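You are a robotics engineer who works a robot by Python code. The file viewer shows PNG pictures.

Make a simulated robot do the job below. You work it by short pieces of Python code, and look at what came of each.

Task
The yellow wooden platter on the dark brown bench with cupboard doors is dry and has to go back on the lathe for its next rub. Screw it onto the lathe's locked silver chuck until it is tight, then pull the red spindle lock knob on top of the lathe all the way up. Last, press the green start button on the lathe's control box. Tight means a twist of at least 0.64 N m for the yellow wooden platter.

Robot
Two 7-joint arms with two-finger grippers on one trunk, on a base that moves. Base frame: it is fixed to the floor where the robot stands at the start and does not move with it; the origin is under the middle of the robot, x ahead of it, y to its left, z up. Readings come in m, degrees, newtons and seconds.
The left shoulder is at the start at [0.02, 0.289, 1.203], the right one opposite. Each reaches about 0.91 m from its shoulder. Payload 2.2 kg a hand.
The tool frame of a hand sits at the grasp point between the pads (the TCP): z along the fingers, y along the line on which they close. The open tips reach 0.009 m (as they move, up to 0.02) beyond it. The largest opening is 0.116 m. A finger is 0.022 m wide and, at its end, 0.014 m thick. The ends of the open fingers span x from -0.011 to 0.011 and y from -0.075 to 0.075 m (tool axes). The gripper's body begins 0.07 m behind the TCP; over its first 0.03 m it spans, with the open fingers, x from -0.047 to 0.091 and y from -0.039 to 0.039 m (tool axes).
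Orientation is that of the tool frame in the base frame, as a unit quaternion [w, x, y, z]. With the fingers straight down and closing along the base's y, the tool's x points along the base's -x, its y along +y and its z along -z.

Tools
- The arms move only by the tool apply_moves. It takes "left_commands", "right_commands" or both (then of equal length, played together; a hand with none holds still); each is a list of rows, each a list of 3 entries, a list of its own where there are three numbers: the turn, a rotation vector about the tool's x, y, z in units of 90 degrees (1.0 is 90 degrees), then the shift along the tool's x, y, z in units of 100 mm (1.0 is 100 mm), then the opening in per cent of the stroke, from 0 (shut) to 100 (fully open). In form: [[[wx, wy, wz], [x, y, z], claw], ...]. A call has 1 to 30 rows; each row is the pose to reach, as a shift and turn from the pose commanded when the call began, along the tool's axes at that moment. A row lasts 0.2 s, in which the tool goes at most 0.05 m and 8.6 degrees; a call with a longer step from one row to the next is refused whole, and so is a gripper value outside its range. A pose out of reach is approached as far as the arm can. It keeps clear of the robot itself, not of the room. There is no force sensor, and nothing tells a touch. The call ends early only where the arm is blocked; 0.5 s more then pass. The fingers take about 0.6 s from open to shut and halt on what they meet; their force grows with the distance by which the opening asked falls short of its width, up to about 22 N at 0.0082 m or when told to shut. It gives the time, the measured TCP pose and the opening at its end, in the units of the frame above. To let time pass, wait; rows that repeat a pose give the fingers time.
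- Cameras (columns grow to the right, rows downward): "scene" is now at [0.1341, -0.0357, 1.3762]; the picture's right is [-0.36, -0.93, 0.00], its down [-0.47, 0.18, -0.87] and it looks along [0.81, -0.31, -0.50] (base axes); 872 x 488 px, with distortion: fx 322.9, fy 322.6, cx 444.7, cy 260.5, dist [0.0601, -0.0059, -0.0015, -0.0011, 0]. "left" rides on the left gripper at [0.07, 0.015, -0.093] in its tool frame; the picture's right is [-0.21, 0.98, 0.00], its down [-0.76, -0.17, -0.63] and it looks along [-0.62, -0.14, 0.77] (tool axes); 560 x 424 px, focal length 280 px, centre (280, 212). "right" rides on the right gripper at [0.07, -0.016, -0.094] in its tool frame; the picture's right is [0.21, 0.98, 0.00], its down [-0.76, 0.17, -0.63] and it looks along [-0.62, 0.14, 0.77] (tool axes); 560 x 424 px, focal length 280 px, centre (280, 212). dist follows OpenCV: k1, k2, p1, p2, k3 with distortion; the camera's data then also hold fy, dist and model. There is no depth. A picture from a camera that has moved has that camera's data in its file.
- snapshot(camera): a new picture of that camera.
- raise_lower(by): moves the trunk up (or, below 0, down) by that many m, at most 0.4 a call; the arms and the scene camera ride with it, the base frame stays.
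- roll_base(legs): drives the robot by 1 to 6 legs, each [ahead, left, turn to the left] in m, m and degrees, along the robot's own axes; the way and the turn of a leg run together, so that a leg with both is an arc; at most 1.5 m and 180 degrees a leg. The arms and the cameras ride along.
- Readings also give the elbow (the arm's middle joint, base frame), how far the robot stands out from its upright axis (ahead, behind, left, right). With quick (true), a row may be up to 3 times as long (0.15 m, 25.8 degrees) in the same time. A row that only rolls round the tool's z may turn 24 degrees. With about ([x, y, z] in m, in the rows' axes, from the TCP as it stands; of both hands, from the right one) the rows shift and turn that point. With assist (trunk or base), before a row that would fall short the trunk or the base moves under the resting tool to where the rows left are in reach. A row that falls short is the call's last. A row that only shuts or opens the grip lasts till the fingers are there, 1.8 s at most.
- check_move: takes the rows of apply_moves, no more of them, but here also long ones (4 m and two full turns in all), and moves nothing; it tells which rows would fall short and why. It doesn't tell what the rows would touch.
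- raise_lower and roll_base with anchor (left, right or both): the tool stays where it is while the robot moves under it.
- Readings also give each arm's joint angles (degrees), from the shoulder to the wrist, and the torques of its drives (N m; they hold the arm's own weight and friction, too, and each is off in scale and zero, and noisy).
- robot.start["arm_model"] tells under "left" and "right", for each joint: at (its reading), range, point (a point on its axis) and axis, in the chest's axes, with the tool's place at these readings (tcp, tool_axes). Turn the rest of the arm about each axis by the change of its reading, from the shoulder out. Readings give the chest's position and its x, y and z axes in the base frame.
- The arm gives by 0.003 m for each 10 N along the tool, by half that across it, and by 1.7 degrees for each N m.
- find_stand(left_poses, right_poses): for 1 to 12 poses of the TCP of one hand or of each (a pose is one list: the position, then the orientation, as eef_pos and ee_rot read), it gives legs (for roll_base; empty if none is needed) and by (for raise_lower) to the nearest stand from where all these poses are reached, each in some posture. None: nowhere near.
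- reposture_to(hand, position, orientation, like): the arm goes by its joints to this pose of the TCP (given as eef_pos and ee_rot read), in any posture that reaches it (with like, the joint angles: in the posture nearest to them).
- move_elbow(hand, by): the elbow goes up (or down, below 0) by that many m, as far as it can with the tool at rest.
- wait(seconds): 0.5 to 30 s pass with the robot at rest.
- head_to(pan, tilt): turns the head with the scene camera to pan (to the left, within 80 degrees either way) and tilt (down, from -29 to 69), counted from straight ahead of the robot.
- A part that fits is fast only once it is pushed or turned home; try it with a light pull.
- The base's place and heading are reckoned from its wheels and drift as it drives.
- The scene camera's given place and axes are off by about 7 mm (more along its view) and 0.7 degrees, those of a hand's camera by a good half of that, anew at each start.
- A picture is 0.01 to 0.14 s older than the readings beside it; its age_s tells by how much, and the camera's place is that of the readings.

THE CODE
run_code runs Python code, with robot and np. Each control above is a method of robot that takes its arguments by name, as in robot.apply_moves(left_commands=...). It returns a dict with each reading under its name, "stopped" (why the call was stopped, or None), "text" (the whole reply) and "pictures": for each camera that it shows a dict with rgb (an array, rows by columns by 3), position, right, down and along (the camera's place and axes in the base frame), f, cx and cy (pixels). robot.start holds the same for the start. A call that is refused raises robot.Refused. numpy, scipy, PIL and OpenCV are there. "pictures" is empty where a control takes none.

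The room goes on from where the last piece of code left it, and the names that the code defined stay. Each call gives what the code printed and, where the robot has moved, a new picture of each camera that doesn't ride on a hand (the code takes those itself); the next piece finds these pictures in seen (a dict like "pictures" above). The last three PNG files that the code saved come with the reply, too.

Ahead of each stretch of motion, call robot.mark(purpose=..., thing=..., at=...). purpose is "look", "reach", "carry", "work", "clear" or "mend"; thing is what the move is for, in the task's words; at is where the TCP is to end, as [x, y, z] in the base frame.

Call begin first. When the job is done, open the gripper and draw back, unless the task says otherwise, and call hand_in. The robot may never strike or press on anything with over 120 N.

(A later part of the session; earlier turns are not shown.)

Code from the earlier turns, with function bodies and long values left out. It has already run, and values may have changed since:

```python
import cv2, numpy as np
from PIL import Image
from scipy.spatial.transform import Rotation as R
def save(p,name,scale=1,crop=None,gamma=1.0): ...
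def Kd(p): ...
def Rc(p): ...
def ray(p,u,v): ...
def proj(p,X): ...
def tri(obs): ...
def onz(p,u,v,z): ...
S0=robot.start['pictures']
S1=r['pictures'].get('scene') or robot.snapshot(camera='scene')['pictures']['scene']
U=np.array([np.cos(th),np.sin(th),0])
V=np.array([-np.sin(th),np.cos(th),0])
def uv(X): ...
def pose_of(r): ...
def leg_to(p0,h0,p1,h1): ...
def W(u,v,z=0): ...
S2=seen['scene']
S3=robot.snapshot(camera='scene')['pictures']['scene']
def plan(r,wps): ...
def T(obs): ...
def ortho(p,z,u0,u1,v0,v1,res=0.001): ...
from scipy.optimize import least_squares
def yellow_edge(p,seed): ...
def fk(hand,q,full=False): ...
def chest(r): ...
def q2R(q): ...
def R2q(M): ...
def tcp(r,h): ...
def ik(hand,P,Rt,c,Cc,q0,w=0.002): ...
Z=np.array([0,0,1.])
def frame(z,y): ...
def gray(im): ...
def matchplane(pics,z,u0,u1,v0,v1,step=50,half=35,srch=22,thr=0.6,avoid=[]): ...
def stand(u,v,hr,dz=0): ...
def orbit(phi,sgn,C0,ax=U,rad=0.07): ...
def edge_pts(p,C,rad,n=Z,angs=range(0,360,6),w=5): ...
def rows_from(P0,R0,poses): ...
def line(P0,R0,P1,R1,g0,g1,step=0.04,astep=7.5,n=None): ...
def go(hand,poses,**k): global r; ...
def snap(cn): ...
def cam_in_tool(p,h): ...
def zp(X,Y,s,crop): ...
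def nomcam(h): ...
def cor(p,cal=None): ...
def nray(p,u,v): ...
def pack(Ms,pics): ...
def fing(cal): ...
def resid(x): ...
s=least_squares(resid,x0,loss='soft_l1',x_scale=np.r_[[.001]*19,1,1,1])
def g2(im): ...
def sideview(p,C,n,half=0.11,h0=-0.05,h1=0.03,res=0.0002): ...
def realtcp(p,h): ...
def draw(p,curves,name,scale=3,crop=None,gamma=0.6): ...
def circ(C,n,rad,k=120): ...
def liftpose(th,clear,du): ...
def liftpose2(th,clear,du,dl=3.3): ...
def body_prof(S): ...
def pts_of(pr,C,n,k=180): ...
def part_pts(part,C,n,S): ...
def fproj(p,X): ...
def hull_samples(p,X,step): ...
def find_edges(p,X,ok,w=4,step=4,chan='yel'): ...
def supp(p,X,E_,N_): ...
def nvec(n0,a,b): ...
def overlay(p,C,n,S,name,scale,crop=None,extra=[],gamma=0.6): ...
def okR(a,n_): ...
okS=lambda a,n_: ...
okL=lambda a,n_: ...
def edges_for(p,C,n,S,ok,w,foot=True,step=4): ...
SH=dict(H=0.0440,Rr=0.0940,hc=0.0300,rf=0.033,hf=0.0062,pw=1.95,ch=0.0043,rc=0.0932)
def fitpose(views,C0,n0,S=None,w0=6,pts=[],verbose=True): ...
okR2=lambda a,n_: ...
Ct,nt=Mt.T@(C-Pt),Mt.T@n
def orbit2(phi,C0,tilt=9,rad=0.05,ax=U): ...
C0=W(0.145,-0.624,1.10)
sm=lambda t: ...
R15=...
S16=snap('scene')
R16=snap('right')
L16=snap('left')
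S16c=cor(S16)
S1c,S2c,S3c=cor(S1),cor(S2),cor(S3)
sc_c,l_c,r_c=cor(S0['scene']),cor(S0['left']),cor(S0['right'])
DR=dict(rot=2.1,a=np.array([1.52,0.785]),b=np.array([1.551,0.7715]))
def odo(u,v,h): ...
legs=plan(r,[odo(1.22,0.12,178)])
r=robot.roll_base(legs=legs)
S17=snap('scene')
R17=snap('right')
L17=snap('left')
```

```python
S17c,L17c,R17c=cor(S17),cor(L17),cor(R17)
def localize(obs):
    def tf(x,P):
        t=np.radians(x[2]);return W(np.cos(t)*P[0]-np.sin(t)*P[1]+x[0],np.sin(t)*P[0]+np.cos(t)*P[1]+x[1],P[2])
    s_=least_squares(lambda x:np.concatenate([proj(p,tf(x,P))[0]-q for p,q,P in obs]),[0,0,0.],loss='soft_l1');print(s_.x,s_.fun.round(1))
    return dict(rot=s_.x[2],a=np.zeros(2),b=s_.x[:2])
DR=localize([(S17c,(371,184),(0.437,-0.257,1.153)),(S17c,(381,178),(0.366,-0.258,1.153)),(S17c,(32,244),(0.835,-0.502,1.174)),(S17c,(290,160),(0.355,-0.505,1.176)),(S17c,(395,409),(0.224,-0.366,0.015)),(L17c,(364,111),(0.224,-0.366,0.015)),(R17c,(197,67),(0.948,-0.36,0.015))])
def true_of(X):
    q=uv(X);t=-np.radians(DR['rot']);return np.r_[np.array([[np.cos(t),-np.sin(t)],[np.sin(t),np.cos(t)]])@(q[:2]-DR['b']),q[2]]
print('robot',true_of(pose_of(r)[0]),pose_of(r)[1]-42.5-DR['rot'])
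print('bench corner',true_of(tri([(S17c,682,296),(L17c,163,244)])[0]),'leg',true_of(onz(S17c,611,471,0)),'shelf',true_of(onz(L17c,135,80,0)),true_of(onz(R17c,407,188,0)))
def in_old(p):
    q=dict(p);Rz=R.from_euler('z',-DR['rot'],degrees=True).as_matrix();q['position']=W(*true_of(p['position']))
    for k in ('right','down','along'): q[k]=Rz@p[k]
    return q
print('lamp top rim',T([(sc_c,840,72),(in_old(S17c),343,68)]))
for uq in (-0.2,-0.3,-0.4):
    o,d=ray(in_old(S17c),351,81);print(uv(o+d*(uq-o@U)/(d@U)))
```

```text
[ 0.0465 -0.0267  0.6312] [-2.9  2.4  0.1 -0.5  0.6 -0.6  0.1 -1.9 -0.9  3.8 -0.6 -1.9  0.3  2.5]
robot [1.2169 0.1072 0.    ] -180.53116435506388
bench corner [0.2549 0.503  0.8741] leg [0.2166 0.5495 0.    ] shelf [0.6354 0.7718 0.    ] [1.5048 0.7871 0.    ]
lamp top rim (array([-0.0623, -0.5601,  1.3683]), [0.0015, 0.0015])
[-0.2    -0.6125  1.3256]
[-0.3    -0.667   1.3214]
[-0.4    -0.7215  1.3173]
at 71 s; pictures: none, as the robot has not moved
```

```python
print(T([(sc_c,834,100),(in_old(S17c),366,85)]),T([(sc_c,868,125),(in_old(S17c),351,81)]))
LAMP=[(W(-0.10,-0.56,1.335),0.065),(W(-0.15,-0.56,1.39),0.045)]
def segd(a,b,p):
    t=np.clip((p-a)@(b-a)/((b-a)@(b-a)),0,1);return np.linalg.norm(a+t*(b-a)-p)
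def lampd(q,c_,C_,L=LAMP):
    P,Rt,pts=fk('right',q,True);w=[c_+C_@x for x in (pts[1],pts[3],pts[4],pts[5],P)]
    return min(segd(w[i],w[i+1],l)-rr-0.055 for i in range(4) for l,rr in L)
for st in [(0.3,0.0,-90,0.1),(0.35,0.0,-90,0.1),(0.35,0.0,-90,0.14),(0.35,0.0,-90,0.0),(0.4,0.0,-90,0.1),(0.3,0.01,-80,0.1),(0.35,0.01,-80,0.1),(0.4,0.01,-100,0.1),(0.25,0.01,-80,0.1)]:
    c_,C_=stand(*st);print(st)
    for rng in (range(80,151,5),range(70,-61,-10)):
        q=[120,15,55,60,135,80,30];last=None;dm=9
        for phi in rng:
            q,e1,e2=ik('right',*orbit2(phi,C0),c_,C_,q)
            if e1>0.002 or e2>1: break
            dm=min(dm,lampd(q,c_,C_));last=(phi,q,uv(c_+C_@fk('right',q,True)[2][3]).round(2),round(dm,3))
        print('   ',last)
```

```text
(array([-0.039 , -0.4738,  1.3389]), [0.0162, 0.0162]) (array([-0.0948, -0.5553,  1.3309]), [0.001, 0.001])
(0.3, 0.0, -90, 0.1)
    (110, array([ 97.7,  -4.3,  48. ,  10.3, 146.7, 107.6,  15.7]), array([ 0.06, -0.38,  1.33]), np.float64(0.024))
    (-60, array([ 62.9,  12.3,  51.3,  55.4, -71.4, 113. , 141.4]), array([-0.04, -0.33,  1.12]), np.float64(0.057))
(0.35, 0.0, -90, 0.1)
    (110, array([ 99.1,   2.8,  54.2,  17.2, 139.6, 106.7,  14.5]), array([ 0.07, -0.38,  1.34]), np.float64(0.034))
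    (-60, array([ 62.8,  18.3,  53. ,  57.7, -74.4, 113. , 144. ]), array([-0.03, -0.33,  1.13]), np.float64(0.061))
(0.35, 0.0, -90, 0.14)
    (110, array([ 97. ,   4.4,  54.2,  21.3, 139.1, 102. ,  15.3]), array([ 0.06, -0.38,  1.37]), np.float64(0.037))
    (-60, array([ 56.3,  13.5,  54.6,  44.6, -73.6, 113. , 150.3]), array([ 0.  , -0.31,  1.13]), np.float64(0.062))
(0.35, 0.0, -90, 0.0)
    (105, array([110.5,   6.6,  55.5,  26.5, 140.3, 107. ,  19.1]), array([ 0.05, -0.37,  1.32]), np.float64(0.032))
    (-60, array([ 78.7,  24.2,  46.7,  79.1, -70.5, 113. , 135.7]), array([-0.07, -0.35,  1.12]), np.float64(0.059))
(0.4, 0.0, -90, 0.1)
    (110, array([100.2,   8.2,  53.1,  20.6, 138.9, 106.2,  11.6]), array([ 0.08, -0.38,  1.35]), np.float64(0.045))
    (-60, array([ 62.3,  23.6,  54.6,  58.4, -76.8, 112.8, 147.7]), array([-0.01, -0.32,  1.13]), np.float64(0.066))
(0.3, 0.01, -80, 0.1)
    (115, array([103.5,  15.6,  52.3,  34.2, 143.6, 102.9,  24.9]), array([ 0.01, -0.42,  1.37]), np.float64(0.007))
    (-60, array([ 58.9,  27.4,  62.1,  66.5, -81.5, 113. , 133.6]), array([-0.07, -0.36,  1.12]), np.float64(0.043))
(0.35, 0.01, -80, 0.1)
    (120, array([ 99.8,  11. ,  30.6,  17.2, 162. , 113. ,  12.7]), array([ 0.08, -0.42,  1.34]), np.float64(0.018))
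    (-60, array([ 57.9,  33.2,  63.6,  68.3, -83.7, 113. , 136.9]), array([-0.06, -0.35,  1.12]), np.float64(0.046))
(0.4, 0.01, -100, 0.1)
    (95, array([103.8,   2.6,  56.7,  30.5, 135. ,  89.6,  12.8]), array([ 0.06, -0.31,  1.37]), np.float64(0.065))
    (-60, array([ 57.2,   7.4,  62.8,  34.7, -81.9, 102.9, 160.6]), array([ 0.04, -0.25,  1.09]), np.float64(0.077))
(0.25, 0.01, -80, 0.1)
    (115, array([101. ,   8.7,  53.7,  26.4, 144.3, 104.8,  26.5]), array([ 0.  , -0.42,  1.36]), np.float64(-0.003))
    (-60, array([ 59.6,  20.9,  60.5,  63.2, -78.5, 113. , 131.3]), array([-0.08, -0.37,  1.11]), np.float64(0.021))
at 71 s; pictures: none, as the robot has not moved
```

```python
robot.mark(purpose="carry",thing="yellow wooden platter",at=list(W(*odo(0.19,-0.48,0)[:2],1.47)))
r=robot.raise_lower(by=0.12)
legs=plan(r,[odo(0.66,0.15,180),odo(0.38,0.01,270)]);print(legs)
r=robot.roll_base(legs=legs);print(r['stopped'],r.get('cut short'),true_of(pose_of(r)[0]),pose_of(r)[1]-42.5-DR['rot'],r['right_finger_gap'])
r=robot.head_to(pan=-10,tilt=40);print(r['text'])
S18=snap('scene');R18=snap('right');L18=snap('left')
save(S18,'s.png',2,gamma=0.7);save(L18,'l.png',2,gamma=0.7);save(R18,'r.png',2,gamma=0.7)
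```

```text
[[0.5571, -0.0403, 0.53], [0.3299, -0.11, 90.0]]
None leg 2 [0.3662 0.015  0.    ] -93.13116435506387 0.0301
t: 80.7
left_eef_pos: [0.7089, 0.015, 1.5755]
left_ee_rot: [-0.001, 0.424, 0.906, 0.001]
left_finger_gap: 0.1141
left_joint angles: [158.7, 3.4, 38.5, 56.5, -16.5, -107.7, 30.6]
left_joint torques: [14.99, 4.31, 1.73, -7.32, -0.04, -0.1, -0.09]
left_elbow: [0.6463, 0.3268, 1.654]
right_eef_pos: [0.473, -0.2179, 1.4715]
right_ee_rot: [-0.08, 0.856, -0.509, 0.048]
right_finger_gap: 0.0301
right_joint angles: [148.4, 27.3, 56.9, 80.7, 144.8, 90.5, 53.8]
right_joint torques: [18.9, -2.9, 7.71, -6.66, 0.28, -0.58, 0.07]
right_elbow: [0.1172, -0.1593, 1.6005]
trunk travel left (down, up): [-0.467, 0.023]
robot x, y, heading: [0.3092, 0.2733, -50.1]
stands out: [0.576, 0.312, 0.369, 0.518]
chest position: [0.314, 0.2699, 1.3225]
chest axes: [[0.6408, -0.7677, -0.0043], [0.7677, 0.6408, 0.0012], [0.0018, -0.0041, 1.0]]
head pan, tilt: [-9.9, 40.0]
at 81 s; pictures: scene, s.png, l.png, r.png
```

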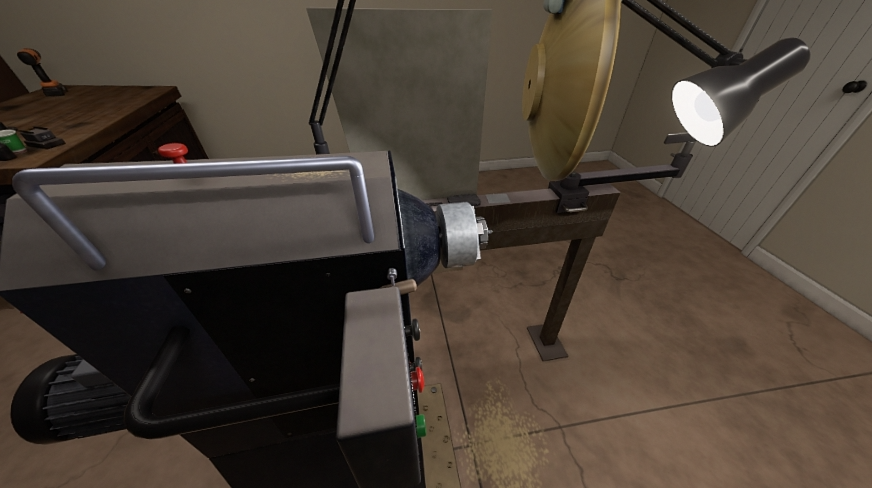

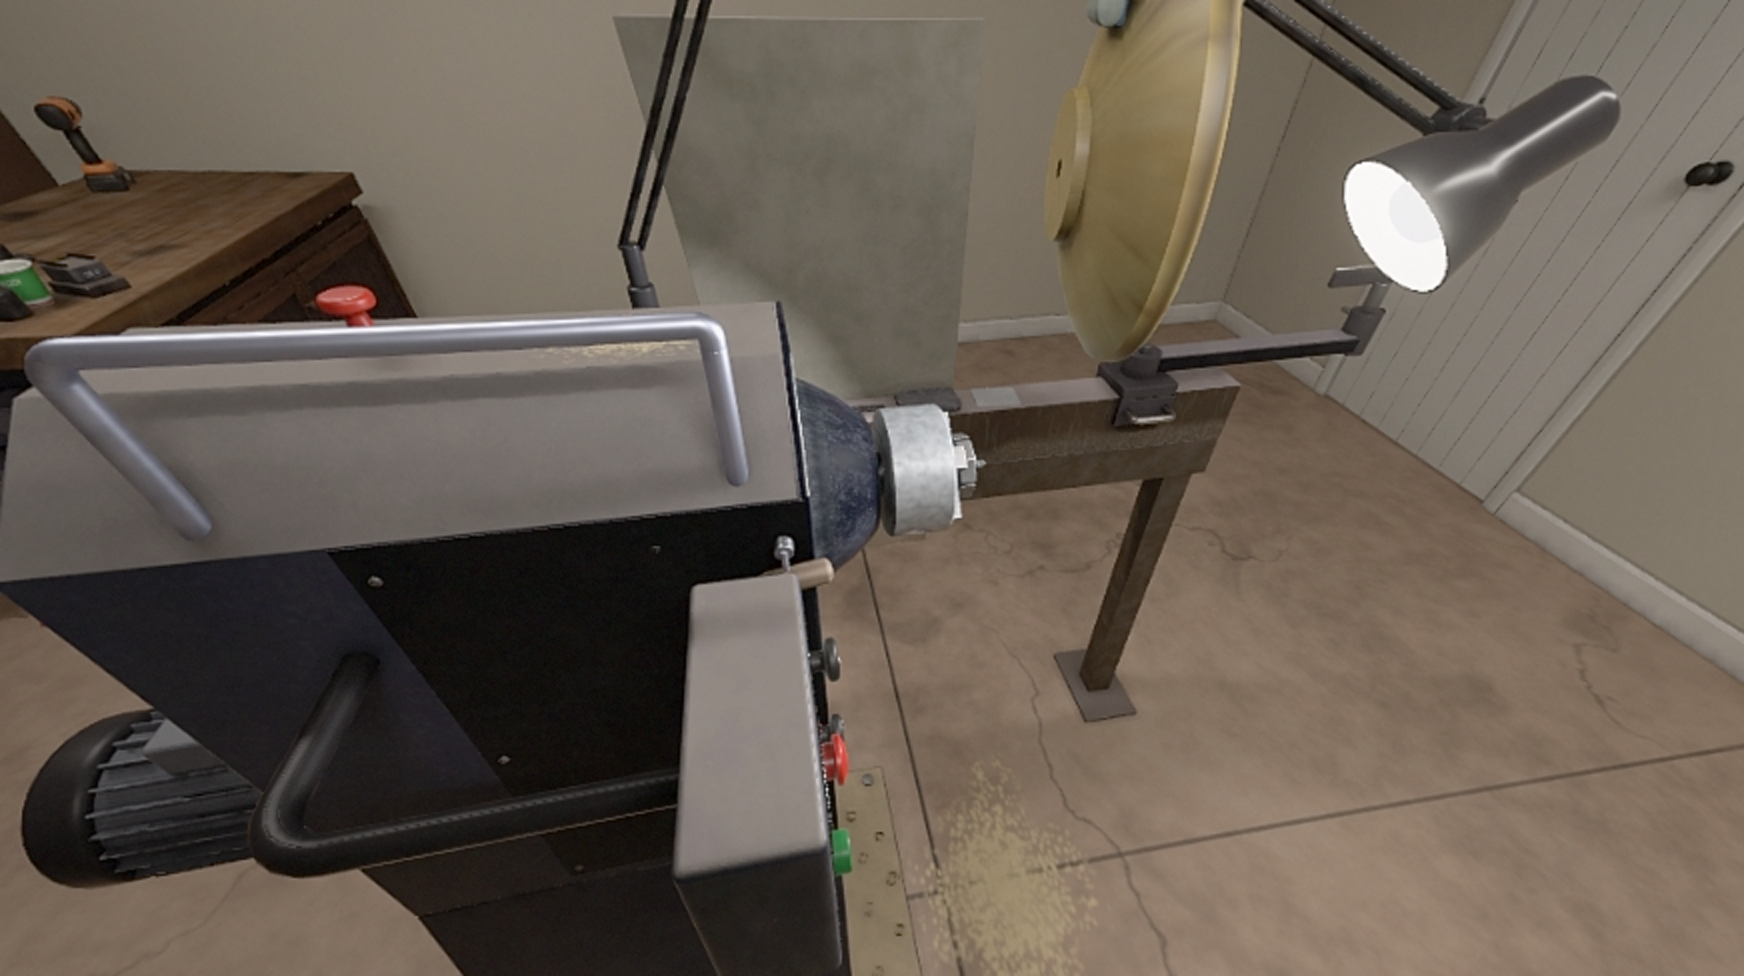

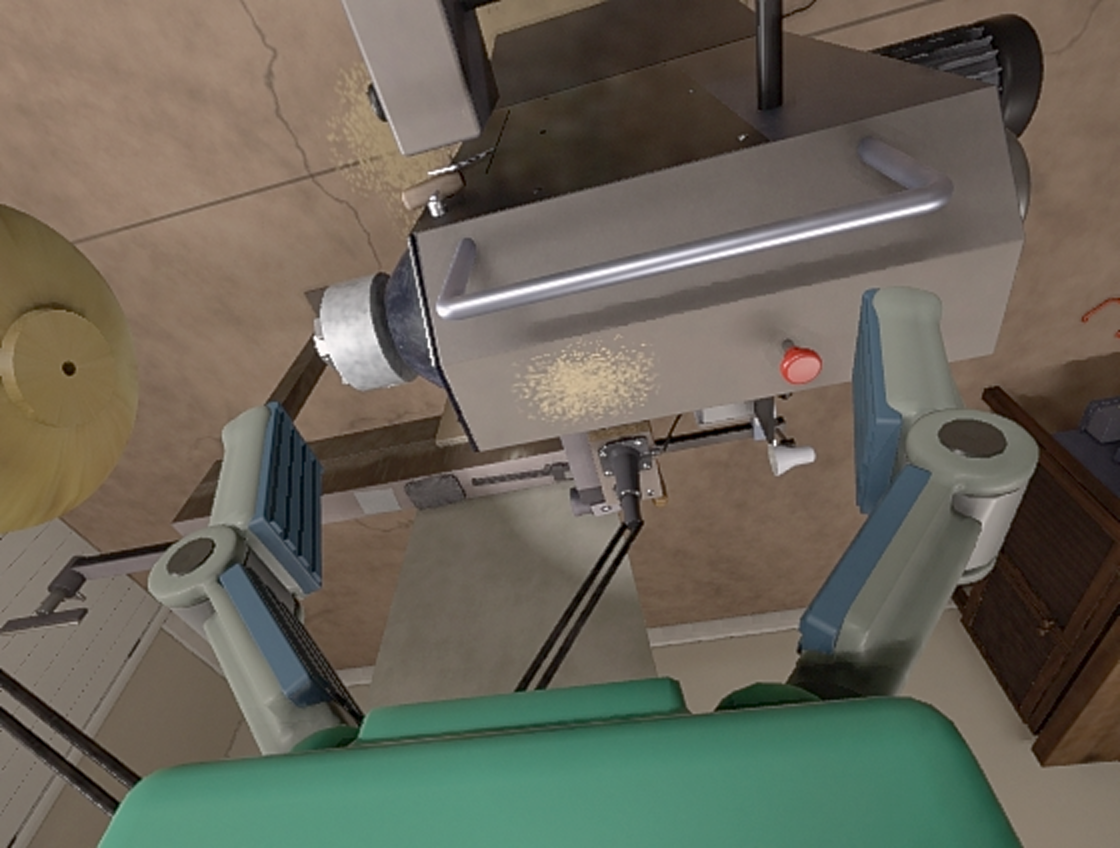

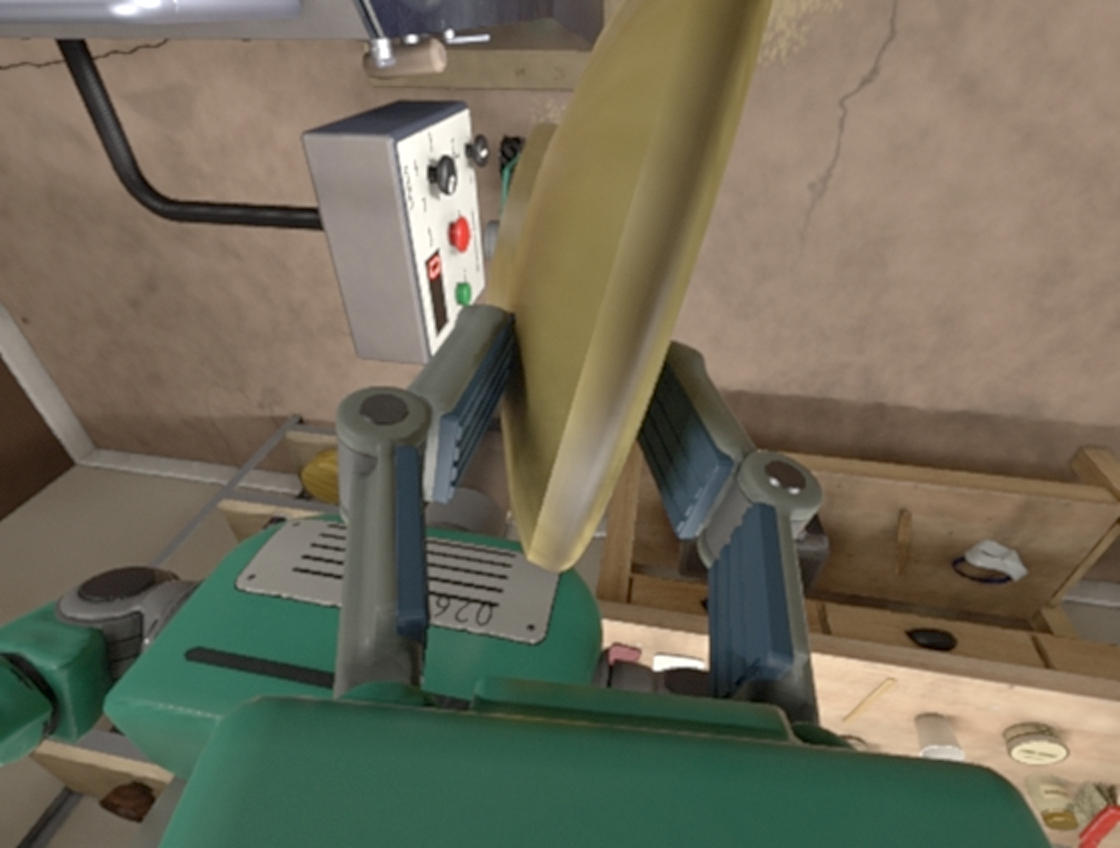

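```python
def tiles(items,name,half=14,scale=9,cols=6,gamma=0.7):
    T_=[]
    for lab,p,(u,v) in items:
        M=np.array([[1/scale,0,u-half],[0,1/scale,v-half]],float)
        im=cv2.warpAffine(p['rgb'],M,(2*half*scale,2*half*scale),flags=cv2.INTER_CUBIC|cv2.WARP_INVERSE_MAP)
        im=(255*(im/255.)**gamma).astype(np.uint8);c=half*scale
        for a,b in (((c-30,c),(c-8,c)),((c+8,c),(c+30,c)),((c,c-30),(c,c-8)),((c,c+8),(c,c+30))): cv2.line(im,a,b,(0,255,0),1)
        cv2.putText(im,lab,(3,14),cv2.FONT_HERSHEY_SIMPLEX,0.5,(255,255,0),1);im[-1]=255;im[:,-1]=255;T_.append(im)
    while len(T_)%cols: T_.append(np.zeros_like(T_[0]))
    Image.fromarray(np.vstack([np.hstack(T_[i:i+cols]) for i in range(0,len(T_),cols)])).save(name)
s0,l0,r0=S0['scene'],S0['left'],S0['right']
PIC=dict(s0=s0,l0=l0,r0=r0,S1=S1,S3=S3,S17=S17,S18=S18,L18=L18,R18=R18)
OBS={'tip':dict(s0=(529.5,256),l0=(34.5,171),r0=(216.5,91.5),S18=(492,231.5)),
'b1':dict(s0=(267,206.5),l0=(287,254),S1=(718.5,227.5),S3=(714.5,209.5),S17=(184,214.5),S18=(187.5,290.5),L18=(371,68.5)),
'b2':dict(s0=(342,226),l0=(208,215.5),S1=(835,290),S3=(858.5,250.5),S17=(260.5,184.5),S18=(327.5,274.5),L18=(268.5,95)),
'b3':dict(l0=(285,190),S3=(668,307.5),S17=(229.5,317.5),S18=(252,380),L18=(345,45.5)),
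'hfr':dict(s0=(398,221),l0=(141,199),r0=(333,167),S17=(290,160),S18=(401,249),L18=(207,117)),
'hfl':dict(s0=(201,176),l0=(351,295),S1=(663,179),S3=(633,171),S17=(32,244),L18=(498,43)),
'hbr':dict(s0=(456,150),r0=(234,240),S18=(388,151),L18=(238,225)),
'knob':dict(r0=(334.5,328),S18=(172.5,148),L18=(401,183)),
'green':dict(s0=(300,367),r0=(438.5,83),S1=(689,409),R18=(233,146.5)),
'hole':dict(S18=(529.5,84.5),L18=(34,184)),
'bolt':dict(l0=(225,23),r0=(312,11.5),S17=(384.5,412),S18=(433.5,390))}
items=[(k+' '+n_,PIC[n_],q) for k,o in OBS.items() for n_,q in o.items()]
tiles(items[:24],'z1.png');tiles(items[24:],'z2.png',cols=7)
save(S18,'z3.png',12,crop=(425,190,505,280))
```

```text
at 81 s; pictures: z1.png, z2.png, z3.png
```

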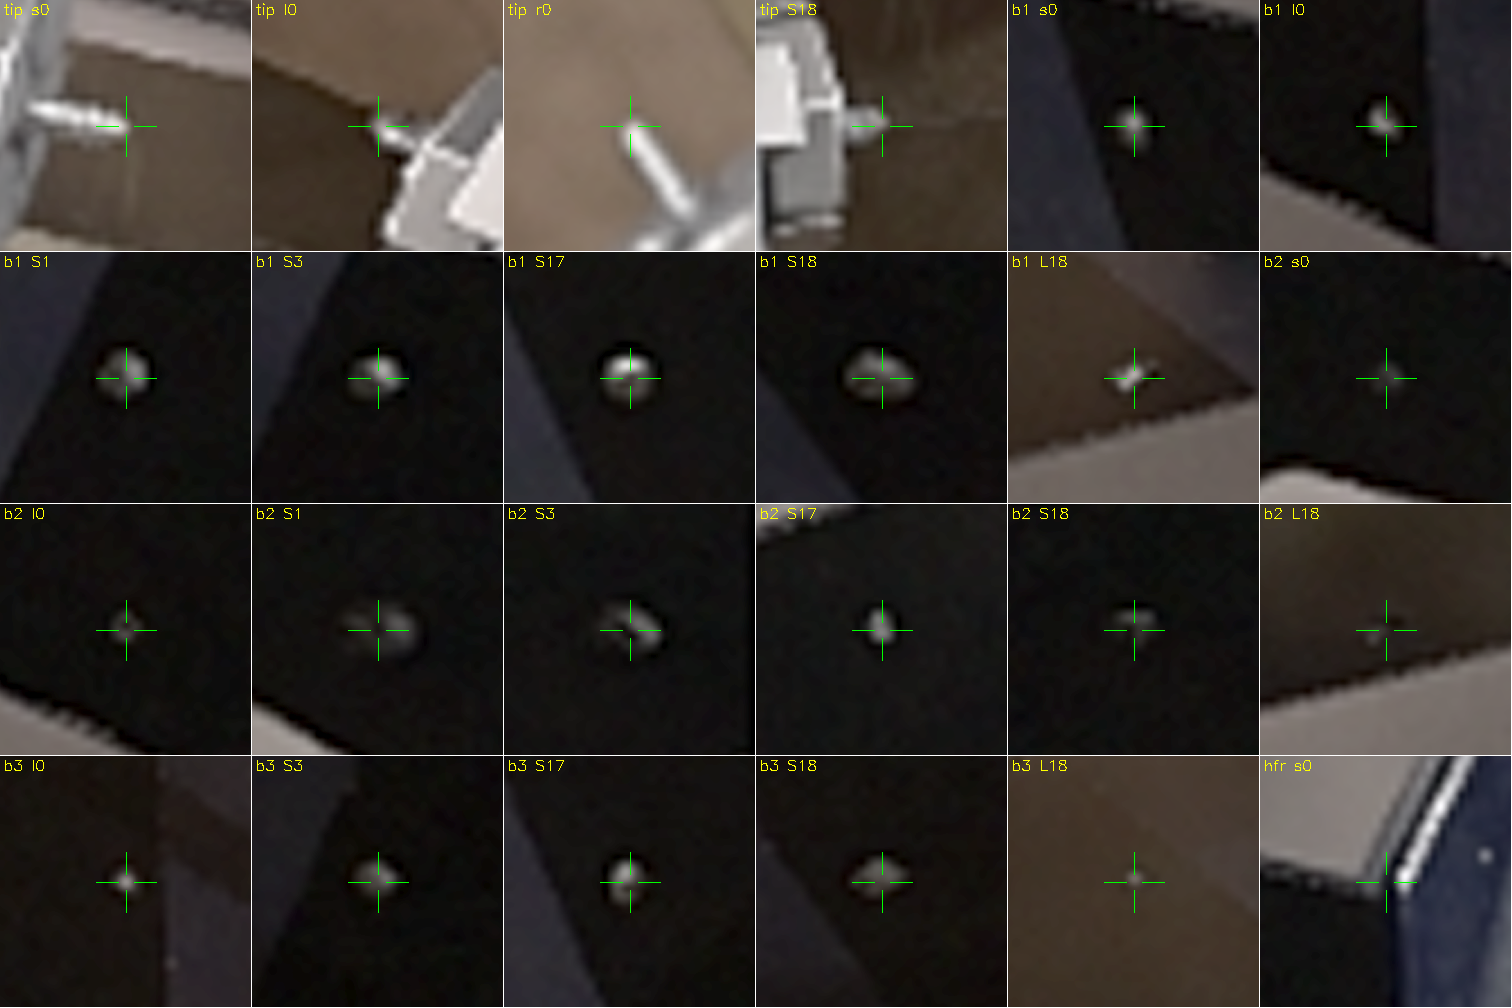

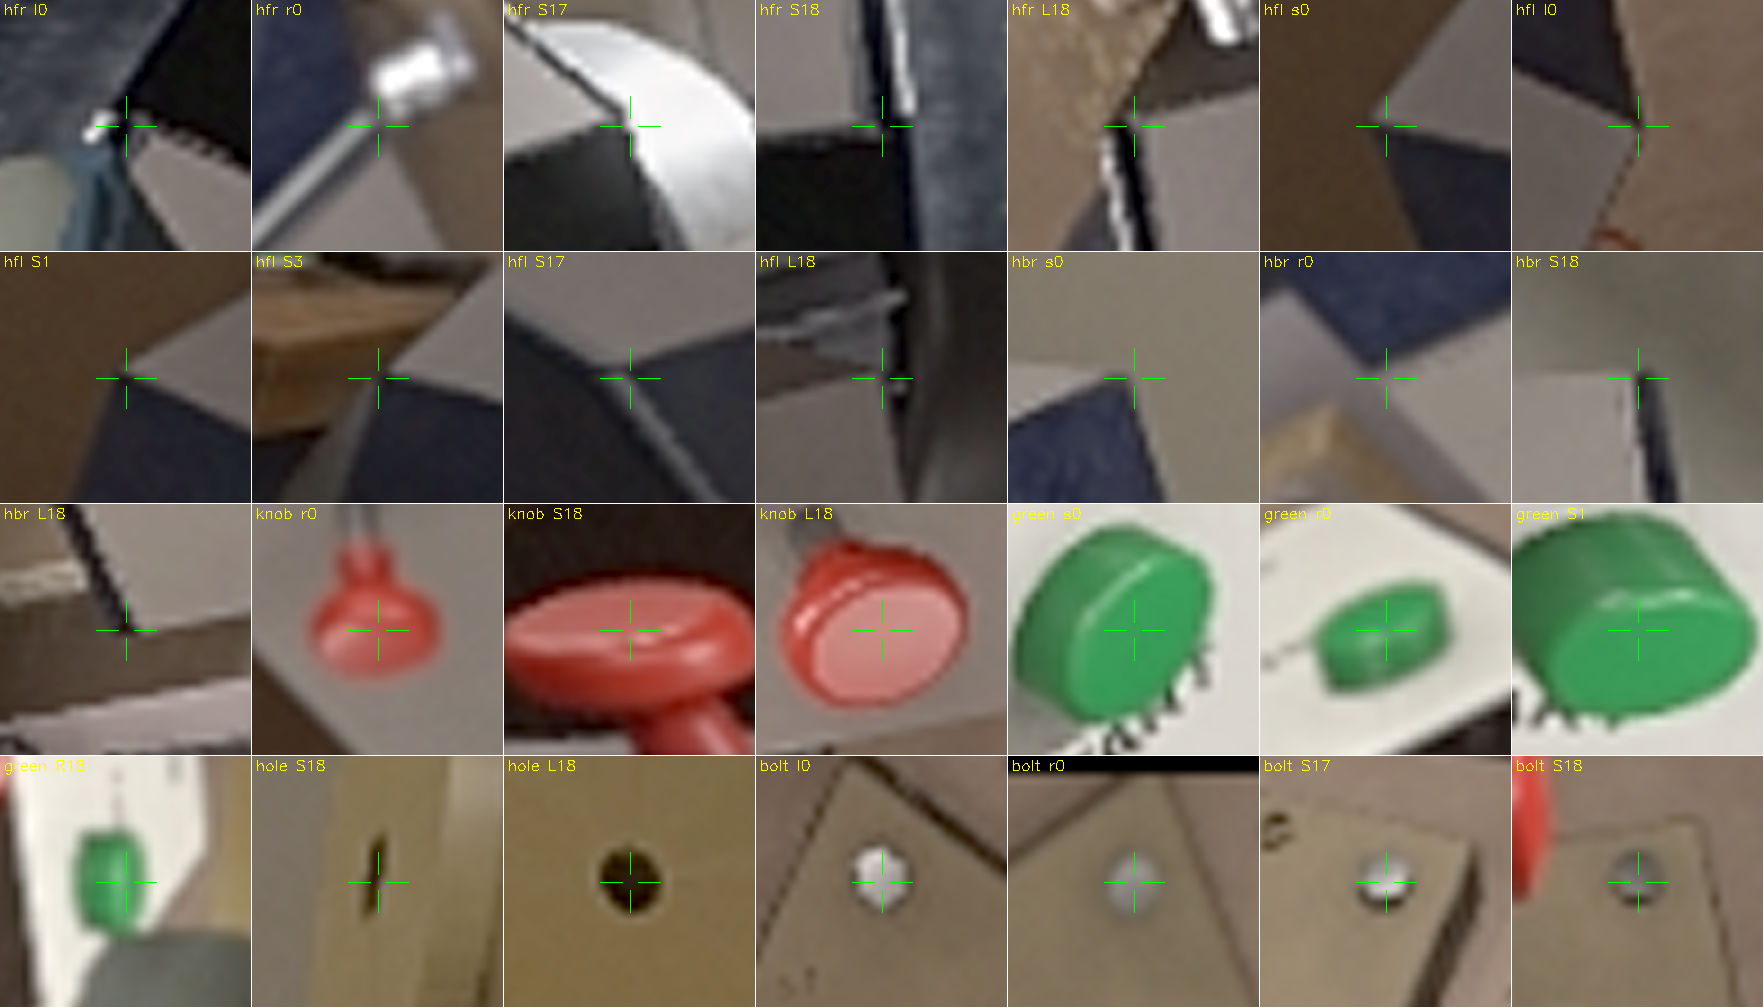

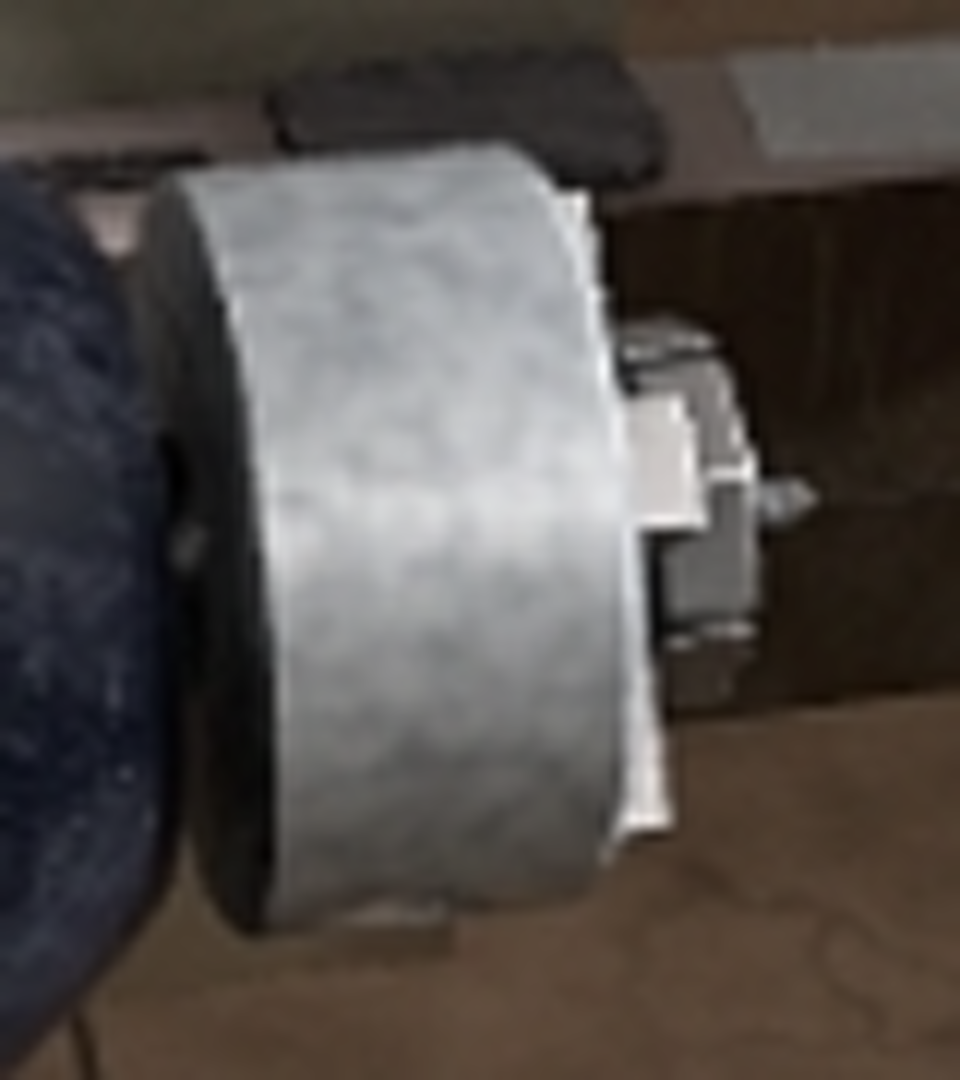

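```python
OBS={'tip':dict(s0=(530.3,256.2),l0=(33.7,170.4),r0=(215.8,90.5),S18=(492.8,231.0)),
'b1':dict(s0=(266.9,206.5),l0=(286.8,253.5),S1=(718.3,227.2),S3=(714.3,209.4),S17=(183.9,214.1),S18=(187.2,290.3),L18=(370.8,68.4)),
'b2':dict(s0=(342,226),l0=(208,215.2),S1=(835.3,290),S3=(858.6,250.5),S17=(260.3,184.2),S18=(327.4,274.3),L18=(267.8,95)),
'b3':dict(l0=(285,190),S3=(667.8,307.2),S17=(229.1,317.2),S18=(251.8,379.7),L18=(345,45.2)),
'hfr':dict(s0=(395.5,220.5),l0=(141,200.5),r0=(333,168),S18=(399,249.7),L18=(207.8,117.3)),
'hfl':dict(s0=(199.3,175.5),l0=(351.2,295),S1=(662.3,178.5),S3=(632.8,170.5),S17=(31,243.5),L18=(497.8,42)),
'hbr':dict(s0=(454,149),r0=(234.5,239.5),S18=(387.2,150.5),L18=(239.3,225.3)),
'knob':dict(r0=(334,329.5),S18=(171.8,147.3),L18=(401.3,184.6)),
'green':dict(s0=(301.3,367.8),r0=(438,81),S1=(690.5,412),R18=(233.5,146.7),S18=(425,425)),
'hole':dict(S18=(529,84),L18=(34,183.9)),
'bolt':dict(l0=(224.8,22.5),r0=(312,11.7),S17=(384.4,411.7),S18=(433.5,389.6)),
'lamp':dict(S17=(351,81),S18=(698,112))}
STN=dict(s0=0,l0=0,r0=0,S1=0,S3=1,S17=2,S18=None,L18=None,R18=None)
names=list(OBS);pn=list(PIC)
def moved(p,x,d=None):
    q=dict(p);Rz=R.from_euler('z',x[2]).as_matrix();q['position']=Rz@p['position']+[x[0],x[1],0]
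    if d is not None:
        q['position']=q['position']+d[:3]*0.0007;Rz=R.from_rotvec(d[3:]*0.001).as_matrix()@Rz
    for k in ('right','down','along'): q[k]=Rz@p[k]
    return q
def BA(OBS,PIC,STN,xinit=None):
    names=list(OBS);pn=list(PIC)
    X0=[]
    for k in names:
        X0.append(tri([(moved(cor(PIC[n_]),[0.05,0.01,0.01] if STN[n_] in(0,1) else [0,0,0]),*q) for n_,q in OBS[k].items()])[0])
    x0=np.r_[s.x,np.zeros(9),np.zeros(6*len(pn)),np.ravel(X0)]
    def un(x):
        cal=dict(scene=x[:6],left=x[6:12],right=x[12:18]);st=x[22:31].reshape(3,3);d=x[31:31+6*len(pn)].reshape(-1,6)
        ps={n_:moved(cor(PIC[n_],cal),st[STN[n_]] if STN[n_] is not None else np.zeros(3),d[i]) for i,n_ in enumerate(pn)}
        return cal,st,d,ps,dict(zip(names,x[31+6*len(pn):].reshape(-1,3)))
    def f(x):
        cal,st,d,ps,X=un(x)
        rb=resid(x[:22]);nb=len(rb)-21-len(fing(cal)[0]);rb[:nb]*=0.5
        return np.concatenate([(fproj(ps[n_],X[k][None])[0]-q)/(2.0 if k=='lamp' else 0.5) for k in names for n_,q in OBS[k].items()]+[d.ravel(),rb])
    sc_=np.r_[[.001]*19,1,1,1,[.001]*9,np.ones(6*len(pn)),[.001]*(3*len(names))]
    o=least_squares(f,x0,x_scale=sc_,loss='soft_l1',f_scale=1.5,max_nfev=25)
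    cal,st,d,ps,X=un(o.x)
    for k in names: print(k,uv(X[k]),{n_:tuple((fproj(ps[n_],X[k][None])[0]-q).round(1).tolist()) for n_,q in OBS[k].items()})
    print(cal,st,o.x[18]);return cal,ps,X,st
cal2,PS,LX,ST=BA(OBS,PIC,STN)
for a,b in (('b1','b2'),('hfl','hfr')):
    d=uv(LX[a]-LX[b]);print(a,b,np.degrees(np.arctan2(d[1],d[0])),d)
```

```text
Traceback (most recent call last):
  File "code43", line 41, in <module>
    cal2,PS,LX,ST=BA(OBS,PIC,STN)
                  ~~^^^^^^^^^^^^^
  File "code43", line 37, in BA
    o=least_squares(f,x0,x_scale=sc_,loss='soft_l1',f_scale=1.5,max_nfev=25)
  File "code43", line 35, in f
    return np.concatenate([(fproj(ps[n_],X[k][None])[0]-q)/(2.0 if k=='lamp' else 0.5) for k in names for n_,q in OBS[k].items()]+[d.ravel(),rb])
                            ~~~~~~~~~~~~~~~~~~~~~~~~^^^
IndexError: index 0 is out of bounds for axis 0 with size 0
at 81 s; pictures: none, as the robot has not moved
```

```python
for k in OBS:
    print(k,T([(moved(cor(PIC[n_]),[0.05,0.01,0.01] if STN[n_] in(0,1) else [0,0,0]),*q) for n_,q in OBS[k].items()]))
print(s.x.shape)
```

```text
tip (array([ 0.2105, -0.6378,  1.1137]), [0.0057, 0.0104, 0.0083, 0.0198])
b1 (array([ 0.695 , -0.5297,  1.1404]), [0.0113, 0.0105, 0.0165, 0.012, 0.0055, 0.0251, 0.026])
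b2 (array([ 0.5098, -0.5287,  1.1429]), [0.0099, 0.0085, 0.0147, 0.0101, 0.0076, 0.0226, 0.0229])
b3 (array([ 0.6927, -0.5397,  0.8905]), [0.0173, 0.0181, 0.0015, 0.0172, 0.0189])
hfr (array([ 0.3935, -0.5258,  1.1858]), [0.0121, 0.0119, 0.0061, 0.0145, 0.0153])
hfl (array([ 0.8842, -0.527 ,  1.1705]), [0.0075, 0.0055, 0.0119, 0.0085, 0.0016, 0.0327])
hbr (array([ 0.387 , -0.7119,  1.2619]), [0.0146, 0.0099, 0.0142, 0.0141])
knob (array([ 0.6673, -0.6653,  1.3053]), [0.0098, 0.0119, 0.0117])
green (array([ 0.3894, -0.3132,  1.073 ]), [0.0064, 0.0091, 0.013, 0.0146, 0.0135])
hole (array([ 0.2298, -0.4969,  1.3994]), [0.0007, 0.0007])
bolt (array([ 0.3372, -0.4523,  0.3606]), [0.0858, 0.0641, 0.1747, 0.2498])
lamp (array([-0.1186, -0.6194,  1.3208]), [0.0081, 0.0081])
(22,)
at 81 s; pictures: none, as the robot has not moved
```

```python
OBS['bolt']=dict(l0=(224.8,22.5),r0=(312,11.7),S17=(384.4,411.7))
OBS['bolt2']=dict(r0=(228.3,71),S18=(433.5,389.6))
cal2,PS,LX,ST=BA(OBS,PIC,STN)
for a,b in (('b1','b2'),('hfl','hfr')):
    d=uv(LX[a]-LX[b]);print(a,b,np.degrees(np.arctan2(d[1],d[0])),d)
```

```text
Traceback (most recent call last):
  File "code45", line 4, in <module>
    cal2,PS,LX,ST=BA(OBS,PIC,STN)
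                  ~~^^^^^^^^^^^^^
  File "code43", line 37, in BA
    o=least_squares(f,x0,x_scale=sc_,loss='soft_l1',f_scale=1.5,max_nfev=25)
  File "code43", line 35, in f
    return np.concatenate([(fproj(ps[n_],X[k][None])[0]-q)/(2.0 if k=='lamp' else 0.5) for k in names for n_,q in OBS[k].items()]+[d.ravel(),rb])
                            ~~~~~~~~~~~~~~~~~~~~~~~~^^^
IndexError: index 0 is out of bounds for axis 0 with size 0
at 81 s; pictures: none, as the robot has not moved
```

```python
def gn(f,x0,sc_,it=12,c=1.5):
    x=x0.copy()
    for i in range(it):
        r0_=f(x);J=np.stack([(f(x+np.eye(len(x))[j]*sc_[j]*0.01)-r0_)/0.01 for j in range(len(x))],1)
        w=np.ones(len(r0_)) if i<2 else (1+(r0_/c)**2)**-0.25
        A=J*w[:,None];dx=np.linalg.solve(A.T@A+1e-6*np.eye(len(x)),-A.T@(r0_*w));x=x+dx*sc_
        if i>2 and abs(dx).max()<0.02: break
    return x,np.sqrt(np.diag(np.linalg.inv(A.T@A+1e-9*np.eye(len(x)))))*sc_,f(x)
def BA(OBS,PIC,STN):
    names=list(OBS);pn=list(PIC)
    X0=[tri([(moved(cor(PIC[n_]),[0.05,0.01,0.01] if STN[n_] in(0,1) else [0,0,0]),*q) for n_,q in OBS[k].items()])[0] for k in names]
    x0=np.r_[s.x,[0.05,0.01,0.01,0.05,0.01,0.01,0,0,0],np.zeros(6*len(pn)),np.ravel(X0)]
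    def un(x):
        cal=dict(scene=x[:6],left=x[6:12],right=x[12:18]);st=x[22:31].reshape(3,3);d=x[31:31+6*len(pn)].reshape(-1,6)
        ps={n_:moved(cor(PIC[n_],cal),st[STN[n_]] if STN[n_] is not None else np.zeros(3),d[i]) for i,n_ in enumerate(pn)}
        return cal,st,d,ps,dict(zip(names,x[31+6*len(pn):].reshape(-1,3)))
    cache={}
    def f(x):
        cal,st,d,ps,X=un(x);key=x[:22].tobytes()
        if key not in cache:
            rb=resid(x[:22]);nb=len(rb)-21-len(fing(cal)[0]);rb[:nb]*=0.5;cache[key]=rb
        return np.concatenate([(fproj(ps[n_],X[k][None])[0]-q)/(2.0 if k=='lamp' else 0.5) for k in names for n_,q in OBS[k].items()]+[d.ravel(),cache[key]])
    sc_=np.r_[[.001]*19,1,1,1,[.001]*9,np.ones(6*len(pn)),[.001]*(3*len(names))]
    x,sd,_=gn(f,x0,sc_,8)
    cal,st,d,ps,X=un(x)
    for k in names: print(k,uv(X[k]),{n_:tuple((fproj(ps[n_],X[k][None])[0]-q).round(1).tolist()) for n_,q in OBS[k].items()})
    print(cal,st,x[18],sd[:18]);return cal,ps,X,st
cal2,PS,LX,ST=BA(OBS,PIC,STN)
for a,b in (('b1','b2'),('hfl','hfr')):
    d=uv(LX[a]-LX[b]);print(a,b,np.degrees(np.arctan2(d[1],d[0])),d)
```

```text
tip [ 0.1839 -0.6544  1.1011] {'s0': (-0.1, 0.2), 'l0': (-0.2, -0.2), 'r0': (-0.0, 0.1), 'S18': (-0.2, -0.2)}
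b1 [ 0.6759 -0.543   1.1417] {'s0': (-0.1, 0.1), 'l0': (-0.2, 0.1), 'S1': (0.3, -0.1), 'S3': (-0.1, 0.0), 'S17': (-0.0, -0.1), 'S18': (0.2, 0.2), 'L18': (0.3, -0.3)}
b2 [ 0.4911 -0.539   1.1419] {'s0': (0.2, -0.2), 'l0': (0.0, 0.3), 'S1': (-0.0, 0.0), 'S3': (-0.0, -0.0), 'S17': (-0.0, 0.2), 'S18': (-0.0, 0.1), 'L18': (-0.2, -0.3)}
b3 [ 0.6756 -0.5426  0.9022] {'l0': (0.1, 0.1), 'S3': (0.1, -0.1), 'S17': (0.2, 0.0), 'S18': (0.2, 0.0), 'L18': (0.5, 0.1)}
hfr [ 0.3796 -0.5403  1.1737] {'s0': (0.7, 0.1), 'l0': (1.9, -0.9), 'r0': (0.3, 0.4), 'S18': (0.3, -1.0), 'L18': (0.0, 0.1)}
hfl [ 0.8588 -0.5474  1.1733] {'s0': (-0.2, 0.0), 'l0': (0.2, 0.4), 'S1': (-0.1, 0.1), 'S3': (0.0, 0.3), 'S17': (-0.1, -0.1), 'L18': (-0.3, 0.0)}
hbr [ 0.3743 -0.7397  1.2465] {'s0': (-1.3, 0.0), 'r0': (-0.8, 0.1), 'S18': (0.0, 0.1), 'L18': (-0.4, -0.2)}
knob [ 0.6793 -0.6941  1.2855] {'r0': (0.0, -0.1), 'S18': (-0.2, 0.1), 'L18': (-0.2, 0.2)}
green [ 0.3792 -0.3218  1.0671] {'s0': (-0.1, -0.2), 'r0': (-0.1, -0.7), 'S1': (0.0, 0.1), 'R18': (0.1, -0.0), 'S18': (-0.4, -0.0)}
hole [ 0.2322 -0.4948  1.4008] {'S18': (0.1, -0.0), 'L18': (0.1, -0.0)}
bolt [ 0.2829 -0.4201  0.0585] {'l0': (0.3, -0.1), 'r0': (-0.2, -0.0), 'S17': (-0.1, -0.1)}
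lamp [-0.0743 -0.5716  1.3313] {'S17': (-0.2, -0.2), 'S18': (0.1, 0.1)}
bolt2 [ 0.2774 -0.8844  0.0724] {'r0': (0.0, -0.4), 'S18': (-0.3, -0.1)}
{'scene': array([-0.0043, -0.0035,  0.0028, -0.0052, -0.    , -0.0143]), 'left': array([ 0.0004,  0.0006, -0.0029,  0.005 ,  0.0007, -0.0017]), 'right': array([-0.0031,  0.0011, -0.0042, -0.0014,  0.0016,  0.0006])} [[ 0.0419  0.0029 -0.0254]
 [ 0.0472  0.0065 -0.0299]
 [-0.0136  0.0017 -0.0384]] 0.8510285177303932 [0.001  0.0013 0.001  0.001  0.0012 0.0009 0.0011 0.0012 0.0012 0.0011
 0.0012 0.0011 0.0001 0.0009 0.001  0.0011 0.001  0.0008]
b1 b2 -1.2400801156001746 [ 0.1848 -0.004  -0.0002]
hfl hfr -0.8552135556152279 [ 0.4792 -0.0072 -0.0004]
at 81 s; pictures: none, as the robot has not moved
```

```python
CAL=cal2
a_=np.radians(-1.15);AX=np.cos(a_)*U+np.sin(a_)*V;SD=np.cross(Z,AX)
TIP=LX['tip'].copy()
S18c,L18c,R18c=cor(S18),cor(L18),cor(R18)
Pt,Mt=realtcp(R18,'right');print(uv(Pt),uv(tcp(r,'right')[0]))
C,n=fitpose([(R18c,okR2,True,True),(S18c,lambda a,n_: not(a[0]<570 and a[1]<25) and not(a[1]>172) ,False,False),(L18c,lambda a,n_: True,False,False)],LX['hole'],Mt@nt,pts=[(S18c,(529,84)),(L18c,(34,183.9))])
Ct,nt=Mt.T@(C-Pt),Mt.T@n;print(Ct,nt)
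C_,n_=fitpose([(R18c,okR2,True,True)],C,n);print('right only',Mt.T@(C_-Pt),Mt.T@n_)
overlay(R18c,C,n,SH,'z1.png',4,(180,0,420,320));overlay(S18c,C,n,SH,'z2.png',6,(500,0,640,200));overlay(L18c,C,n,SH,'z3.png',6,(0,90,110,280));
def hold_pose(phi,hole,Ct,nt,ax=None):
    ax=AX if ax is None else ax
    sd=np.cross(Z,ax);sd/=np.linalg.norm(sd);up=np.cross(ax,sd)
    e=np.cos(np.radians(phi))*sd+np.sin(np.radians(phi))*up
    g=np.array([0,0,0.019])-Ct;g-=nt*(g@nt);g/=np.linalg.norm(g)
    A=np.stack([nt,g,np.cross(nt,g)],1);B=np.stack([-ax,e,np.cross(-ax,e)],1)
    M=B@A.T;return hole-M@Ct,M
CMD={h:tcp(r,h) for h in ('left','right')}
P1,M1=hold_pose(90,TIP-0.025*AX,Ct,nt);print(uv(P1),uv(M1[:,2]),np.degrees(R.from_matrix(CMD['right'][1].T@M1).as_rotvec()))
c,Cc=chest(r);LAMP=[(W(-0.08,-0.575,1.335),0.065),(W(-0.135,-0.56,1.39),0.045)]
q,e1,e2=ik('right',P1,M1,c,Cc,[110,10,55,50,138,80,20]);print(q,e1,e2,lampd(q,c,Cc,LAMP))
```

```text
[ 0.202  -0.4826  1.473 ] [ 0.2015 -0.4802  1.4715]
hole [ 0.2312 -0.4954  1.4004] n [-0.9701  0.2428  0.0075] res 0.25 [68, 53, 80, 74]
[ 0.0052 -0.0172  0.0772] [-0.      0.9807 -0.1953]
hole [ 0.23   -0.4954  1.4024] n [-0.9716  0.2353  0.0228] res 0.37 [71, 52]
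right only [ 0.0055 -0.0164  0.075 ] [ 0.0076  0.9776 -0.2102]
[ 0.1269 -0.6551  1.1736] [ 0.1972  0.0898 -0.9763] [ -0.0531  -7.8449 -11.5366]
[109.2  20.   51.8  49.8 136.9  81.3  17.4] 0.0 0.0 0.024382106116398898
at 81 s; pictures: z1.png, z2.png, z3.png
```

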